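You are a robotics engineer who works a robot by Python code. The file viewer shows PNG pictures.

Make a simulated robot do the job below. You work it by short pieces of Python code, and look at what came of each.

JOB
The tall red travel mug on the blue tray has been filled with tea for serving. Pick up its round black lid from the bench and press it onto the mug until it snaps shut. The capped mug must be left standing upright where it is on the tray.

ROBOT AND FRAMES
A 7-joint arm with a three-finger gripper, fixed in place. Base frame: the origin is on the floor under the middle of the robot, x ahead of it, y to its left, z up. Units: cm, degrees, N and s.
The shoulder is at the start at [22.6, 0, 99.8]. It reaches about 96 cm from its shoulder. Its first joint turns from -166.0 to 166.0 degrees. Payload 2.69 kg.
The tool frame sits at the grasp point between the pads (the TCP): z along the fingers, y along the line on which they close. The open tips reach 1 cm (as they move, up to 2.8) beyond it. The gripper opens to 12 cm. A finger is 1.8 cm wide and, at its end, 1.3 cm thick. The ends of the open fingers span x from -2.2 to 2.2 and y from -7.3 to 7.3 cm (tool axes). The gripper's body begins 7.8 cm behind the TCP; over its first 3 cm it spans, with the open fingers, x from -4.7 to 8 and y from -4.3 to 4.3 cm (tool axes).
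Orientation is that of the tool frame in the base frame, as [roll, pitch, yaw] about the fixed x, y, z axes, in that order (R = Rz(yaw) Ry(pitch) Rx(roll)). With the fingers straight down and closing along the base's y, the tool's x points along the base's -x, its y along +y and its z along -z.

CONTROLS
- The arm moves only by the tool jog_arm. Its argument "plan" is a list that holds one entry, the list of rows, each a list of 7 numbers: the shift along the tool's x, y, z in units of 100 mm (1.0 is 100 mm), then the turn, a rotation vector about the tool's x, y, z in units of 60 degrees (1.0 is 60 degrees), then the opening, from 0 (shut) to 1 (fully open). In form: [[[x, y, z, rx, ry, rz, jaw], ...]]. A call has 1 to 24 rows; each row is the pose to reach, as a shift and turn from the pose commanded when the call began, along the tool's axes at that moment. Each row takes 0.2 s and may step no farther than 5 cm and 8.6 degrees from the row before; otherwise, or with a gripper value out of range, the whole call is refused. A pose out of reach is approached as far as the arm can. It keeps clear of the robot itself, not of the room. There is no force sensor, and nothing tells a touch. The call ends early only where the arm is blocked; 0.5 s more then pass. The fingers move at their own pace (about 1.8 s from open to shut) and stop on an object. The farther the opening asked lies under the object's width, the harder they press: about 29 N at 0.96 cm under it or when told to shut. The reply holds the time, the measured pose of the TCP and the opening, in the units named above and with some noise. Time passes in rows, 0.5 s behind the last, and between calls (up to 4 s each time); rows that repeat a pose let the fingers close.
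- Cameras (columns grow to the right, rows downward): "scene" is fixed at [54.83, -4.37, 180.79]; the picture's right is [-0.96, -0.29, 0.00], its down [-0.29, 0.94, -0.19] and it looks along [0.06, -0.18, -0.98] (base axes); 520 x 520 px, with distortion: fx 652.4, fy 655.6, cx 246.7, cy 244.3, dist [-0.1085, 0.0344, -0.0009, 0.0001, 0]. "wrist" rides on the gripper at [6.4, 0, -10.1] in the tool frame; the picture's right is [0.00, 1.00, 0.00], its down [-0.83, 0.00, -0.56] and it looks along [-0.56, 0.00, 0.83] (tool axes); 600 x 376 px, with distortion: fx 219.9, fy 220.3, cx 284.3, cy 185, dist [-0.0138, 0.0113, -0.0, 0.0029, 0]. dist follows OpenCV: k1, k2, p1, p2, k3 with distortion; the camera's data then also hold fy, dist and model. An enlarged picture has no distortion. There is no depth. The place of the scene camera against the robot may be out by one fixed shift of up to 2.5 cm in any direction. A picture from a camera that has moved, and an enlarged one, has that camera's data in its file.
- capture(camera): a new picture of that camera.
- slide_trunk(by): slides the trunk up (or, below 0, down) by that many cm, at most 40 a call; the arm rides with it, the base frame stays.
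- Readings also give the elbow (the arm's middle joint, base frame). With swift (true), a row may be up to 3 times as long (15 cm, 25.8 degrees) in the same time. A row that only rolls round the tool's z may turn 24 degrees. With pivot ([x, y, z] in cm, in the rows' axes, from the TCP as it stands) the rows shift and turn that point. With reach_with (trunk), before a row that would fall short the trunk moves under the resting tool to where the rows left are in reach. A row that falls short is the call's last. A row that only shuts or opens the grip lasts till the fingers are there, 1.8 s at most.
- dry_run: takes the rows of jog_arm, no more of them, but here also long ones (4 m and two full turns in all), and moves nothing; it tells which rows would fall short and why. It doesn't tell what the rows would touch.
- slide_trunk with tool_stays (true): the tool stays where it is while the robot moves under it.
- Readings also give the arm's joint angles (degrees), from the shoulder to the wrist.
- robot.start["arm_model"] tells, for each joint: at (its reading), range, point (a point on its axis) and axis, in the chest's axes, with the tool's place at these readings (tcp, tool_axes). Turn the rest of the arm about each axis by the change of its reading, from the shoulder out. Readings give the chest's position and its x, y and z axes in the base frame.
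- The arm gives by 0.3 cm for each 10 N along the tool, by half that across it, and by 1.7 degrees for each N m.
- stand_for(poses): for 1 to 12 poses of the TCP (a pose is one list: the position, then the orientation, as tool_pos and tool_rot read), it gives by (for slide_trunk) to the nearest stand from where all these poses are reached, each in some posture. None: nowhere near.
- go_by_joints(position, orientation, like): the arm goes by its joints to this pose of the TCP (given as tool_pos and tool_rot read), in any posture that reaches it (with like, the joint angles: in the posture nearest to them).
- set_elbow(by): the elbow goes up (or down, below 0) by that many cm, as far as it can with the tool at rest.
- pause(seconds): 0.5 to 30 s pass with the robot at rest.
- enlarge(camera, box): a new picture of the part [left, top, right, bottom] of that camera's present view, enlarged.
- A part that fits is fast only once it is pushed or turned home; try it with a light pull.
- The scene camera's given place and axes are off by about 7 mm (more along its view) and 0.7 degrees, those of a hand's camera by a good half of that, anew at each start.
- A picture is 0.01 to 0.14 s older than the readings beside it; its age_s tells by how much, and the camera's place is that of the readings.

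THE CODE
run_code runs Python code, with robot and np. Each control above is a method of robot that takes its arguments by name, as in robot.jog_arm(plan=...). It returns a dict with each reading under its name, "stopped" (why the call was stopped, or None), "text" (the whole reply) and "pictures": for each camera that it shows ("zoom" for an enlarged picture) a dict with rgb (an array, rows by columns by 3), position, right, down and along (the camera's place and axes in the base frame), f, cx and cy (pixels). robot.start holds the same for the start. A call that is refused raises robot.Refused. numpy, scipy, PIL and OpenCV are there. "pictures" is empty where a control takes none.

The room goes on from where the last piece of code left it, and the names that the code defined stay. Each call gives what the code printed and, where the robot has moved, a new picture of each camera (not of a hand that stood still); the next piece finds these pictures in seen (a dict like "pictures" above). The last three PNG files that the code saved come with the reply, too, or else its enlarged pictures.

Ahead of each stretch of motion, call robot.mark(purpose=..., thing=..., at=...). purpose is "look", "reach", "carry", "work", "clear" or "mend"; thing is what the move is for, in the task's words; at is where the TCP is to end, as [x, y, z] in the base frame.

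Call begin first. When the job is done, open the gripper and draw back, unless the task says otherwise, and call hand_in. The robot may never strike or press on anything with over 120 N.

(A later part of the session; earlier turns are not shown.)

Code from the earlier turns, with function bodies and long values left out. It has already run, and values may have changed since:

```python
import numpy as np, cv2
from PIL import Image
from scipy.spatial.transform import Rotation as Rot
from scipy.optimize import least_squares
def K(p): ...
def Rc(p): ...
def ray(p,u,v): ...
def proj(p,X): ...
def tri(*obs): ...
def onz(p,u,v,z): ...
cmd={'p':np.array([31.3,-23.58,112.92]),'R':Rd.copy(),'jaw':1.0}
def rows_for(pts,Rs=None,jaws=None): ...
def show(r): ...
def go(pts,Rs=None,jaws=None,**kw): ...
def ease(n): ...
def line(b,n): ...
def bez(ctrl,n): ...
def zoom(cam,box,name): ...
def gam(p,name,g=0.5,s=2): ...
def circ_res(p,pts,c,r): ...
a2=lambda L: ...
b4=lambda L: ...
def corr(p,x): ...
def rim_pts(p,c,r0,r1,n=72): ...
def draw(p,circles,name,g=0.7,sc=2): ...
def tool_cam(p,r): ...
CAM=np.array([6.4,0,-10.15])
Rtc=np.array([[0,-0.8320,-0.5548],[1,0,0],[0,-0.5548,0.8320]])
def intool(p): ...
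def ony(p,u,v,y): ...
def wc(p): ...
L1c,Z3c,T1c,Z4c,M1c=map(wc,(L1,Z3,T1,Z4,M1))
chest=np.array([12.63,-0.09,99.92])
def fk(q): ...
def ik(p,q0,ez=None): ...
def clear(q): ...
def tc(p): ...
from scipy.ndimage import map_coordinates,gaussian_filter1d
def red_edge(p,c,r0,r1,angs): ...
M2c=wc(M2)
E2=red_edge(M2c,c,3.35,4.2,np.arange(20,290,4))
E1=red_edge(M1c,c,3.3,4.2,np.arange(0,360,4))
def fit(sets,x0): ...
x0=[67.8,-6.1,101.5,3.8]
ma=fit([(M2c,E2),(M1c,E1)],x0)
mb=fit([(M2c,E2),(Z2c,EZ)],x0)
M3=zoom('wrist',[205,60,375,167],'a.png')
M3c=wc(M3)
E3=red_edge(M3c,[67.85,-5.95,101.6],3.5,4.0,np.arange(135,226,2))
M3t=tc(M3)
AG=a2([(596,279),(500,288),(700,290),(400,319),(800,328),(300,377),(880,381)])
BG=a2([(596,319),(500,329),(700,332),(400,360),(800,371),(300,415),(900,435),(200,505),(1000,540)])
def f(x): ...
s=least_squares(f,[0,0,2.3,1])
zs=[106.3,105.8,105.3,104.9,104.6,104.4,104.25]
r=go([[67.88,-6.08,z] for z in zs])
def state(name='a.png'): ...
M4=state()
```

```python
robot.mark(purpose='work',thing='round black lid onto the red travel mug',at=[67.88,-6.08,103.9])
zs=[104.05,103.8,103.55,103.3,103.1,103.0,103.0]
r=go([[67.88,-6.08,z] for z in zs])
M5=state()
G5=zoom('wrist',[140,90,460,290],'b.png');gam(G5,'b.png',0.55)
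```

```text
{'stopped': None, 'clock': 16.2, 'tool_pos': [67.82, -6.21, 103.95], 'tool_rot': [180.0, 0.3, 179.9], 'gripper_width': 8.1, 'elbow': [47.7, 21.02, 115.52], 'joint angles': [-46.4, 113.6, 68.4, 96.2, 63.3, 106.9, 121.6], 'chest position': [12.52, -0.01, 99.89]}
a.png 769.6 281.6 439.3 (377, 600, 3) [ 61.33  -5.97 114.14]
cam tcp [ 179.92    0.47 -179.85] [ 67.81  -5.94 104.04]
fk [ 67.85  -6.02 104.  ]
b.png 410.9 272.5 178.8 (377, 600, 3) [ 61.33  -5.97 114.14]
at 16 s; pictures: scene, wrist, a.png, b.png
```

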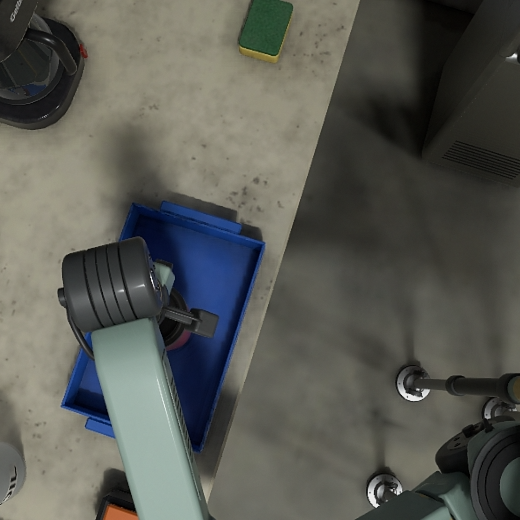

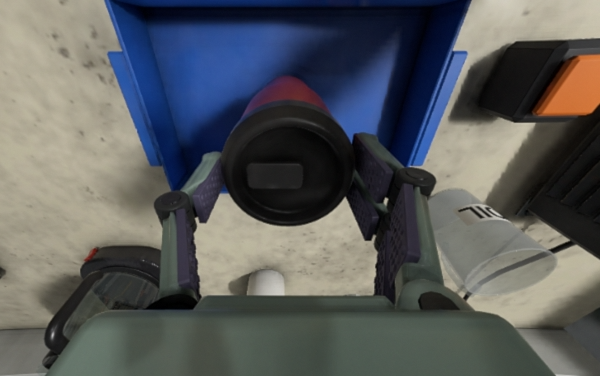

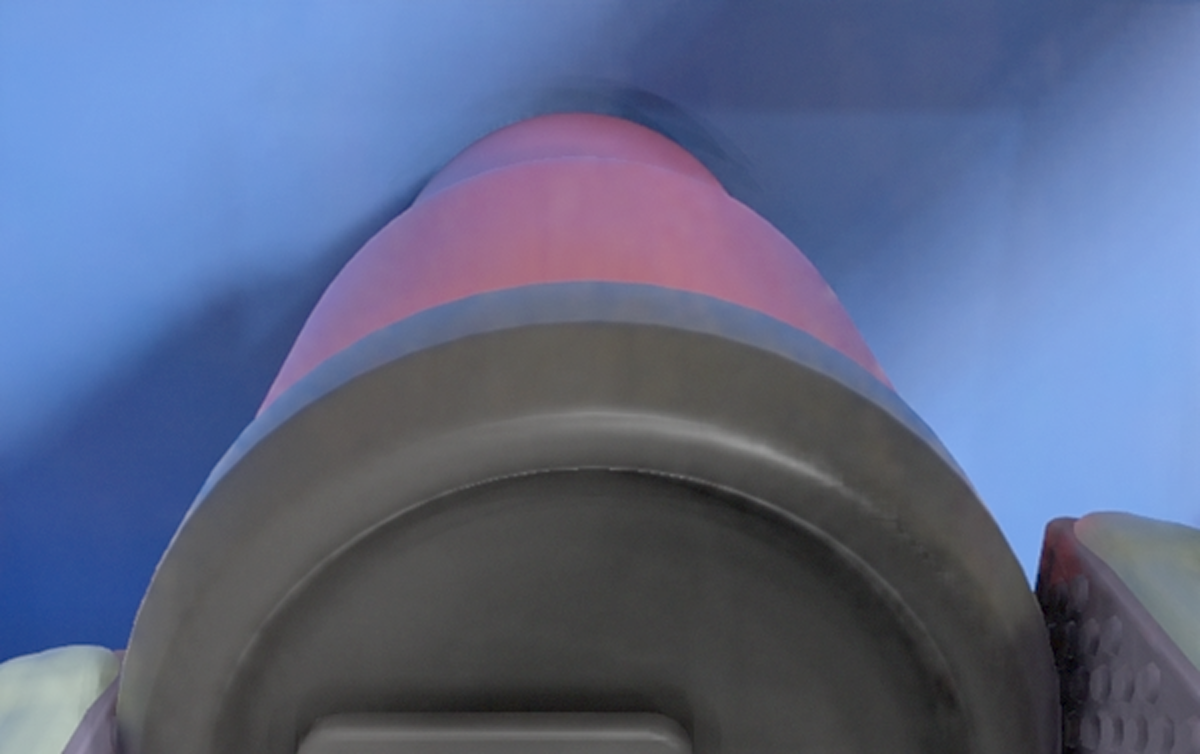

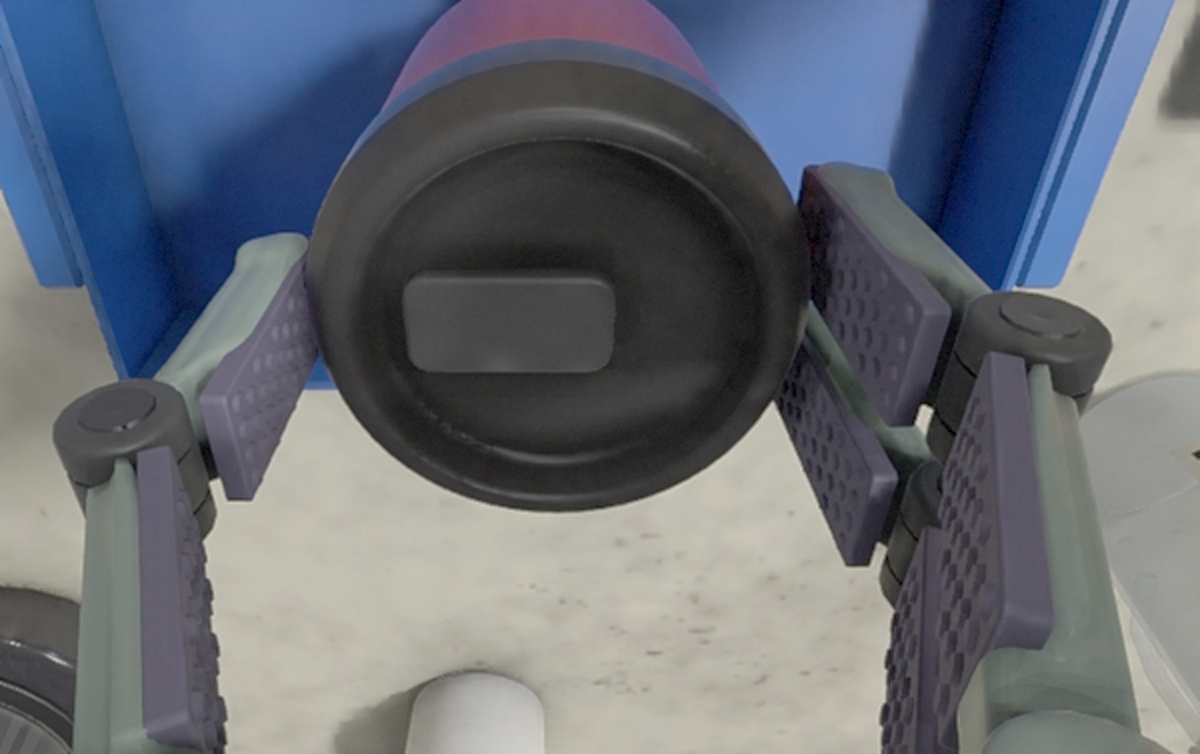

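```python
robot.mark(purpose='work',thing='round black lid: light pull to check the snap',at=[67.88,-6.08,104.75])
zs=[103.4,103.9,104.3,104.6,104.75]
r=go([[67.88,-6.08,z] for z in zs])
M6=state()
def prof(p,u0,u1,v0,v1,ch):
    im=p['rgb'].astype(float)[v0:v1,u0:u1]; s=(im[...,0]-im[...,2]).mean(1); g=gaussian_filter1d(s,0.8,order=1)*ch
    i=g.argmax(); d=0.5*(g[i-1]-g[i+1])/(g[i-1]-2*g[i]+g[i+1]); return round(v0+i+d,2)
def side(p,v,u0,u1,ch):
    im=p['rgb'].astype(float)[v-1:v+2,u0:u1]; s=(im[...,0]-im[...,2]).mean(0); g=gaussian_filter1d(s,0.8,order=1)*ch
    i=g.argmax(); d=0.5*(g[i-1]-g[i+1])/(g[i-1]-2*g[i]+g[i+1]); return u0+i+d
for nm,p in (('hover',M3),('touch',M4),('press',M5),('pull',M6)):
    print(nm,'foot',prof(p,283,295,35,75,1),'lid edge',prof(p,290,305,128,148,-1),'widths',[round(side(p,v,330,460,-1)-side(p,v,120,260,1),1) for v in (80,125,150)])
```

```text
{'stopped': None, 'clock': 17.4, 'tool_pos': [67.86, -6.03, 104.48], 'tool_rot': [180.0, 0.0, 179.9], 'gripper_width': 8.1, 'elbow': [47.75, 21.02, 115.41], 'joint angles': [-46.0, 114.0, 68.1, 95.2, 62.8, 107.7, 122.0], 'chest position': [12.65, -0.03, 99.79]}
a.png 769.6 281.6 439.3 (377, 600, 3) [ 61.59  -5.94 114.73]
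cam tcp [ 1.7997e+02  3.0000e-02 -1.7986e+02] [ 68.    -5.92 104.58]
fk [ 67.96  -6.08 104.52]
hover foot 48.29 lid edge 138.74 widths [np.float64(133.9), np.float64(180.3), np.float64(241.4)]
touch foot 58.6 lid edge 139.35 widths [np.float64(118.5), np.float64(210.9), np.float64(248.5)]
press foot 55.96 lid edge 139.81 widths [np.float64(124.9), np.float64(237.0), np.float64(246.7)]
pull foot 56.16 lid edge 139.77 widths [np.float64(123.1), np.float64(237.5), np.float64(218.2)]
at 17 s; pictures: scene, wrist, a.png
```

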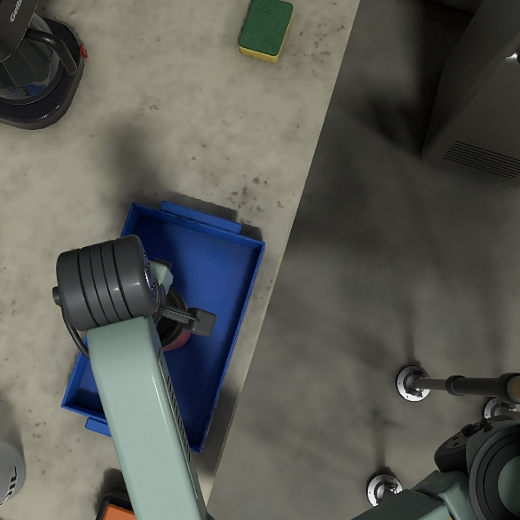

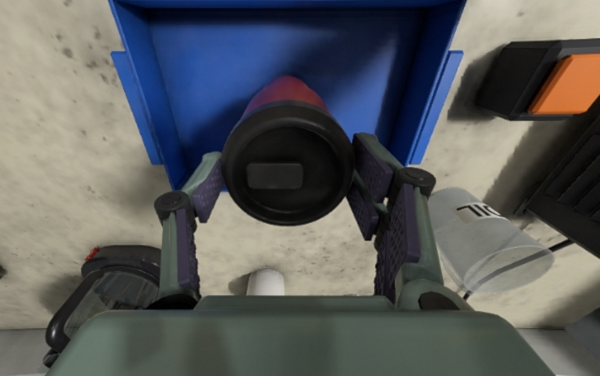

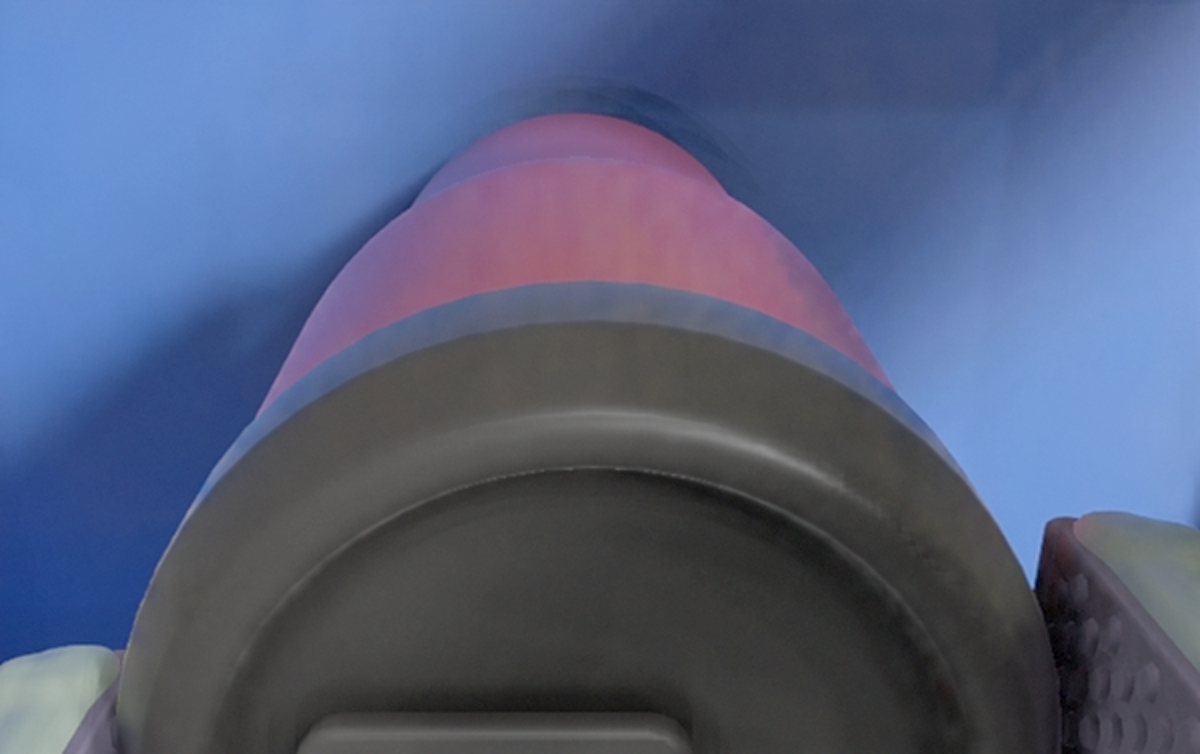

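```python
def ov(a,b):
    f=lambda p:np.clip((p['rgb'][...,0].astype(float)/(p['rgb'].sum(2)+1.))*400,0,255).astype(np.uint8)
    return cv2.resize(np.dstack([f(a),f(b),f(b)])[30:230,100:480],None,fx=3,fy=3,interpolation=cv2.INTER_CUBIC)
Image.fromarray(np.vstack([ov(M5,M6),ov(M4,M6)])).save('a.png')
```

```text
at 17 s; pictures: a.png
```

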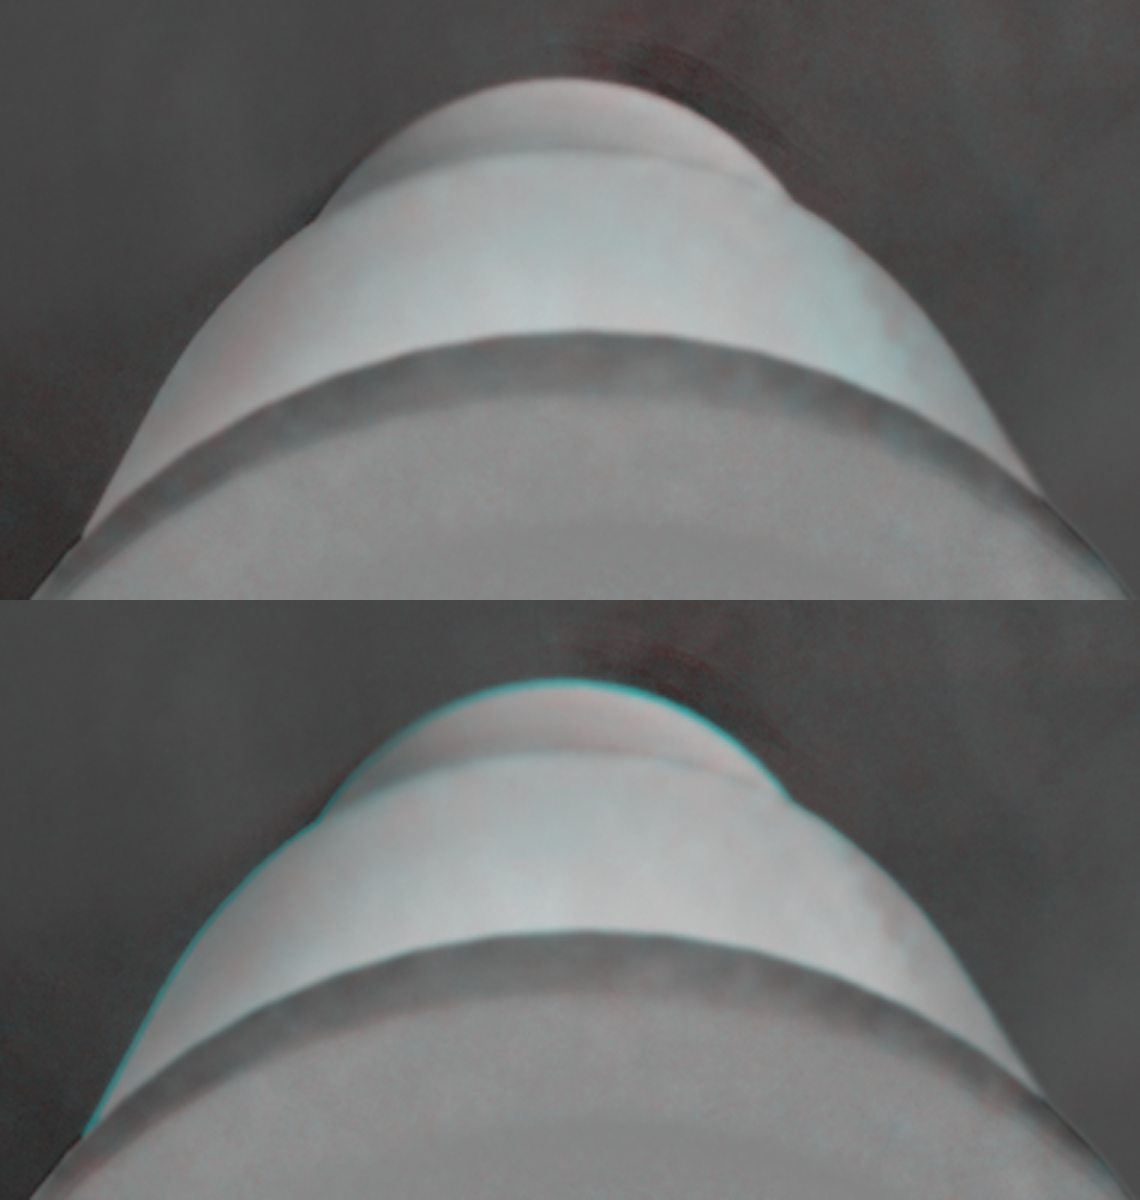

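```python
robot.mark(purpose='carry',thing='capped red travel mug, back down on the tray',at=[67.88,-6.08,104.0])
r=go([[67.88,-6.08,z] for z in (104.5,104.2,104.0,103.95)])
robot.mark(purpose='clear',thing='capped red travel mug',at=[55,-8,113])
p0=cmd['p'].copy()
path=bez([[67.88,-6.08,112],[66,-6.4,113],[55,-8,113]],11)
pts=[p0]*3+path
jaws=[0.72,0.82,0.92]+[1.0]*len(path)
print(robot.dry_run(plan=[rows_for(pts,None,jaws)])['text'])
r=go(pts,jaws=jaws)
E_=zoom('scene',[110,270,206,366],'a.png')
Wf=zoom('wrist',[215,150,395,300],'b.png');gam(Wf,'b.png',0.6)
```

```text
{'stopped': None, 'clock': 18.3, 'tool_pos': [67.94, -6.1, 104.04], 'tool_rot': [179.9, 0.1, 179.9], 'gripper_width': 8.1, 'elbow': [47.23, 21.29, 116.0], 'joint angles': [-46.5, 114.3, 68.8, 95.9, 62.6, 106.6, 122.1], 'chest position': [12.62, -0.03, 99.83]}
every row is in reach
{'stopped': None, 'clock': 22.5, 'tool_pos': [54.94, -8.02, 112.92], 'tool_rot': [180.0, 0.4, -180.0], 'gripper_width': 12.01, 'elbow': [42.3, 22.07, 120.86], 'joint angles': [-53.7, 121.9, 51.6, 105.0, 46.1, 111.8, 108.5], 'chest position': [12.6, 0.04, 99.82]}
a.png 3490.0 737.9 -135.5 (520, 520, 3) [ 54.83  -4.37 180.79]
b.png 550.3 249.0 87.7 (377, 600, 3) [ 48.54  -7.94 123.07]
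at 23 s; pictures: scene, wrist, a.png, b.png
```

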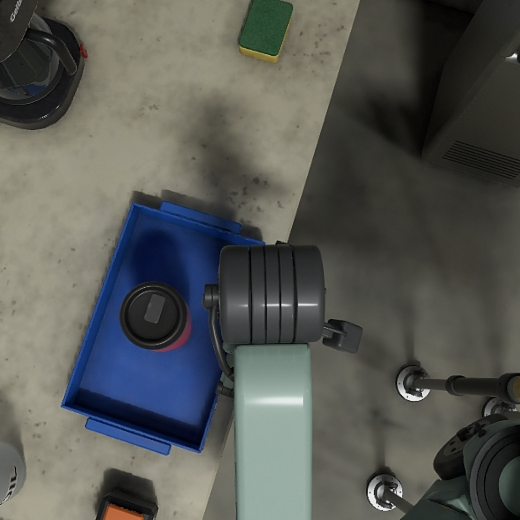

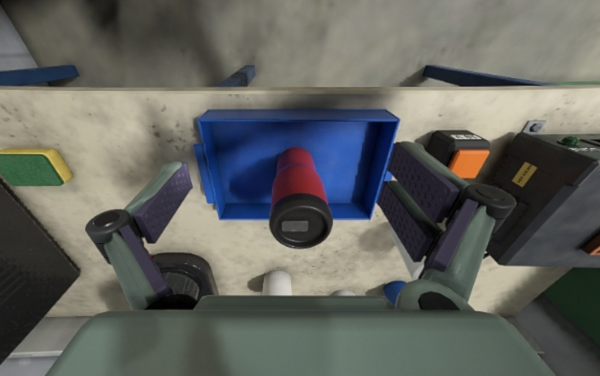

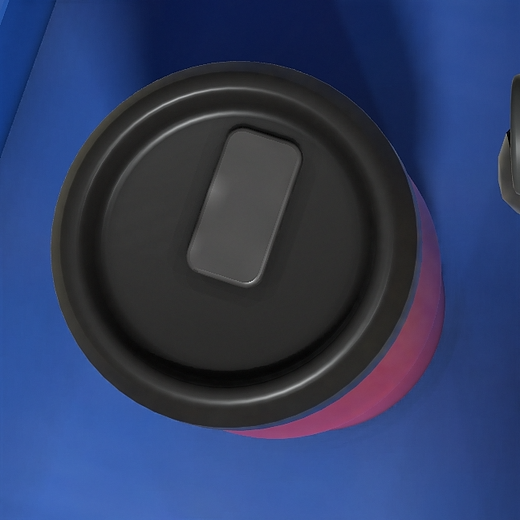

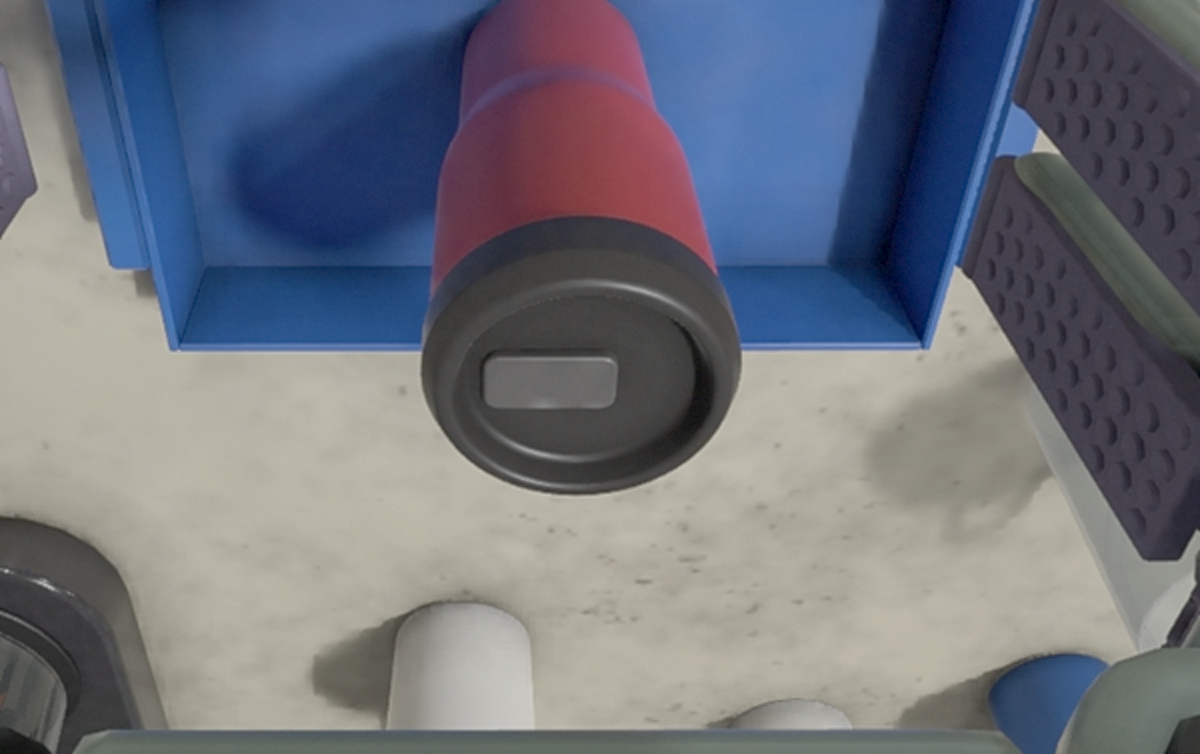

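Request:
hand_in()

```text
Handed in.
```

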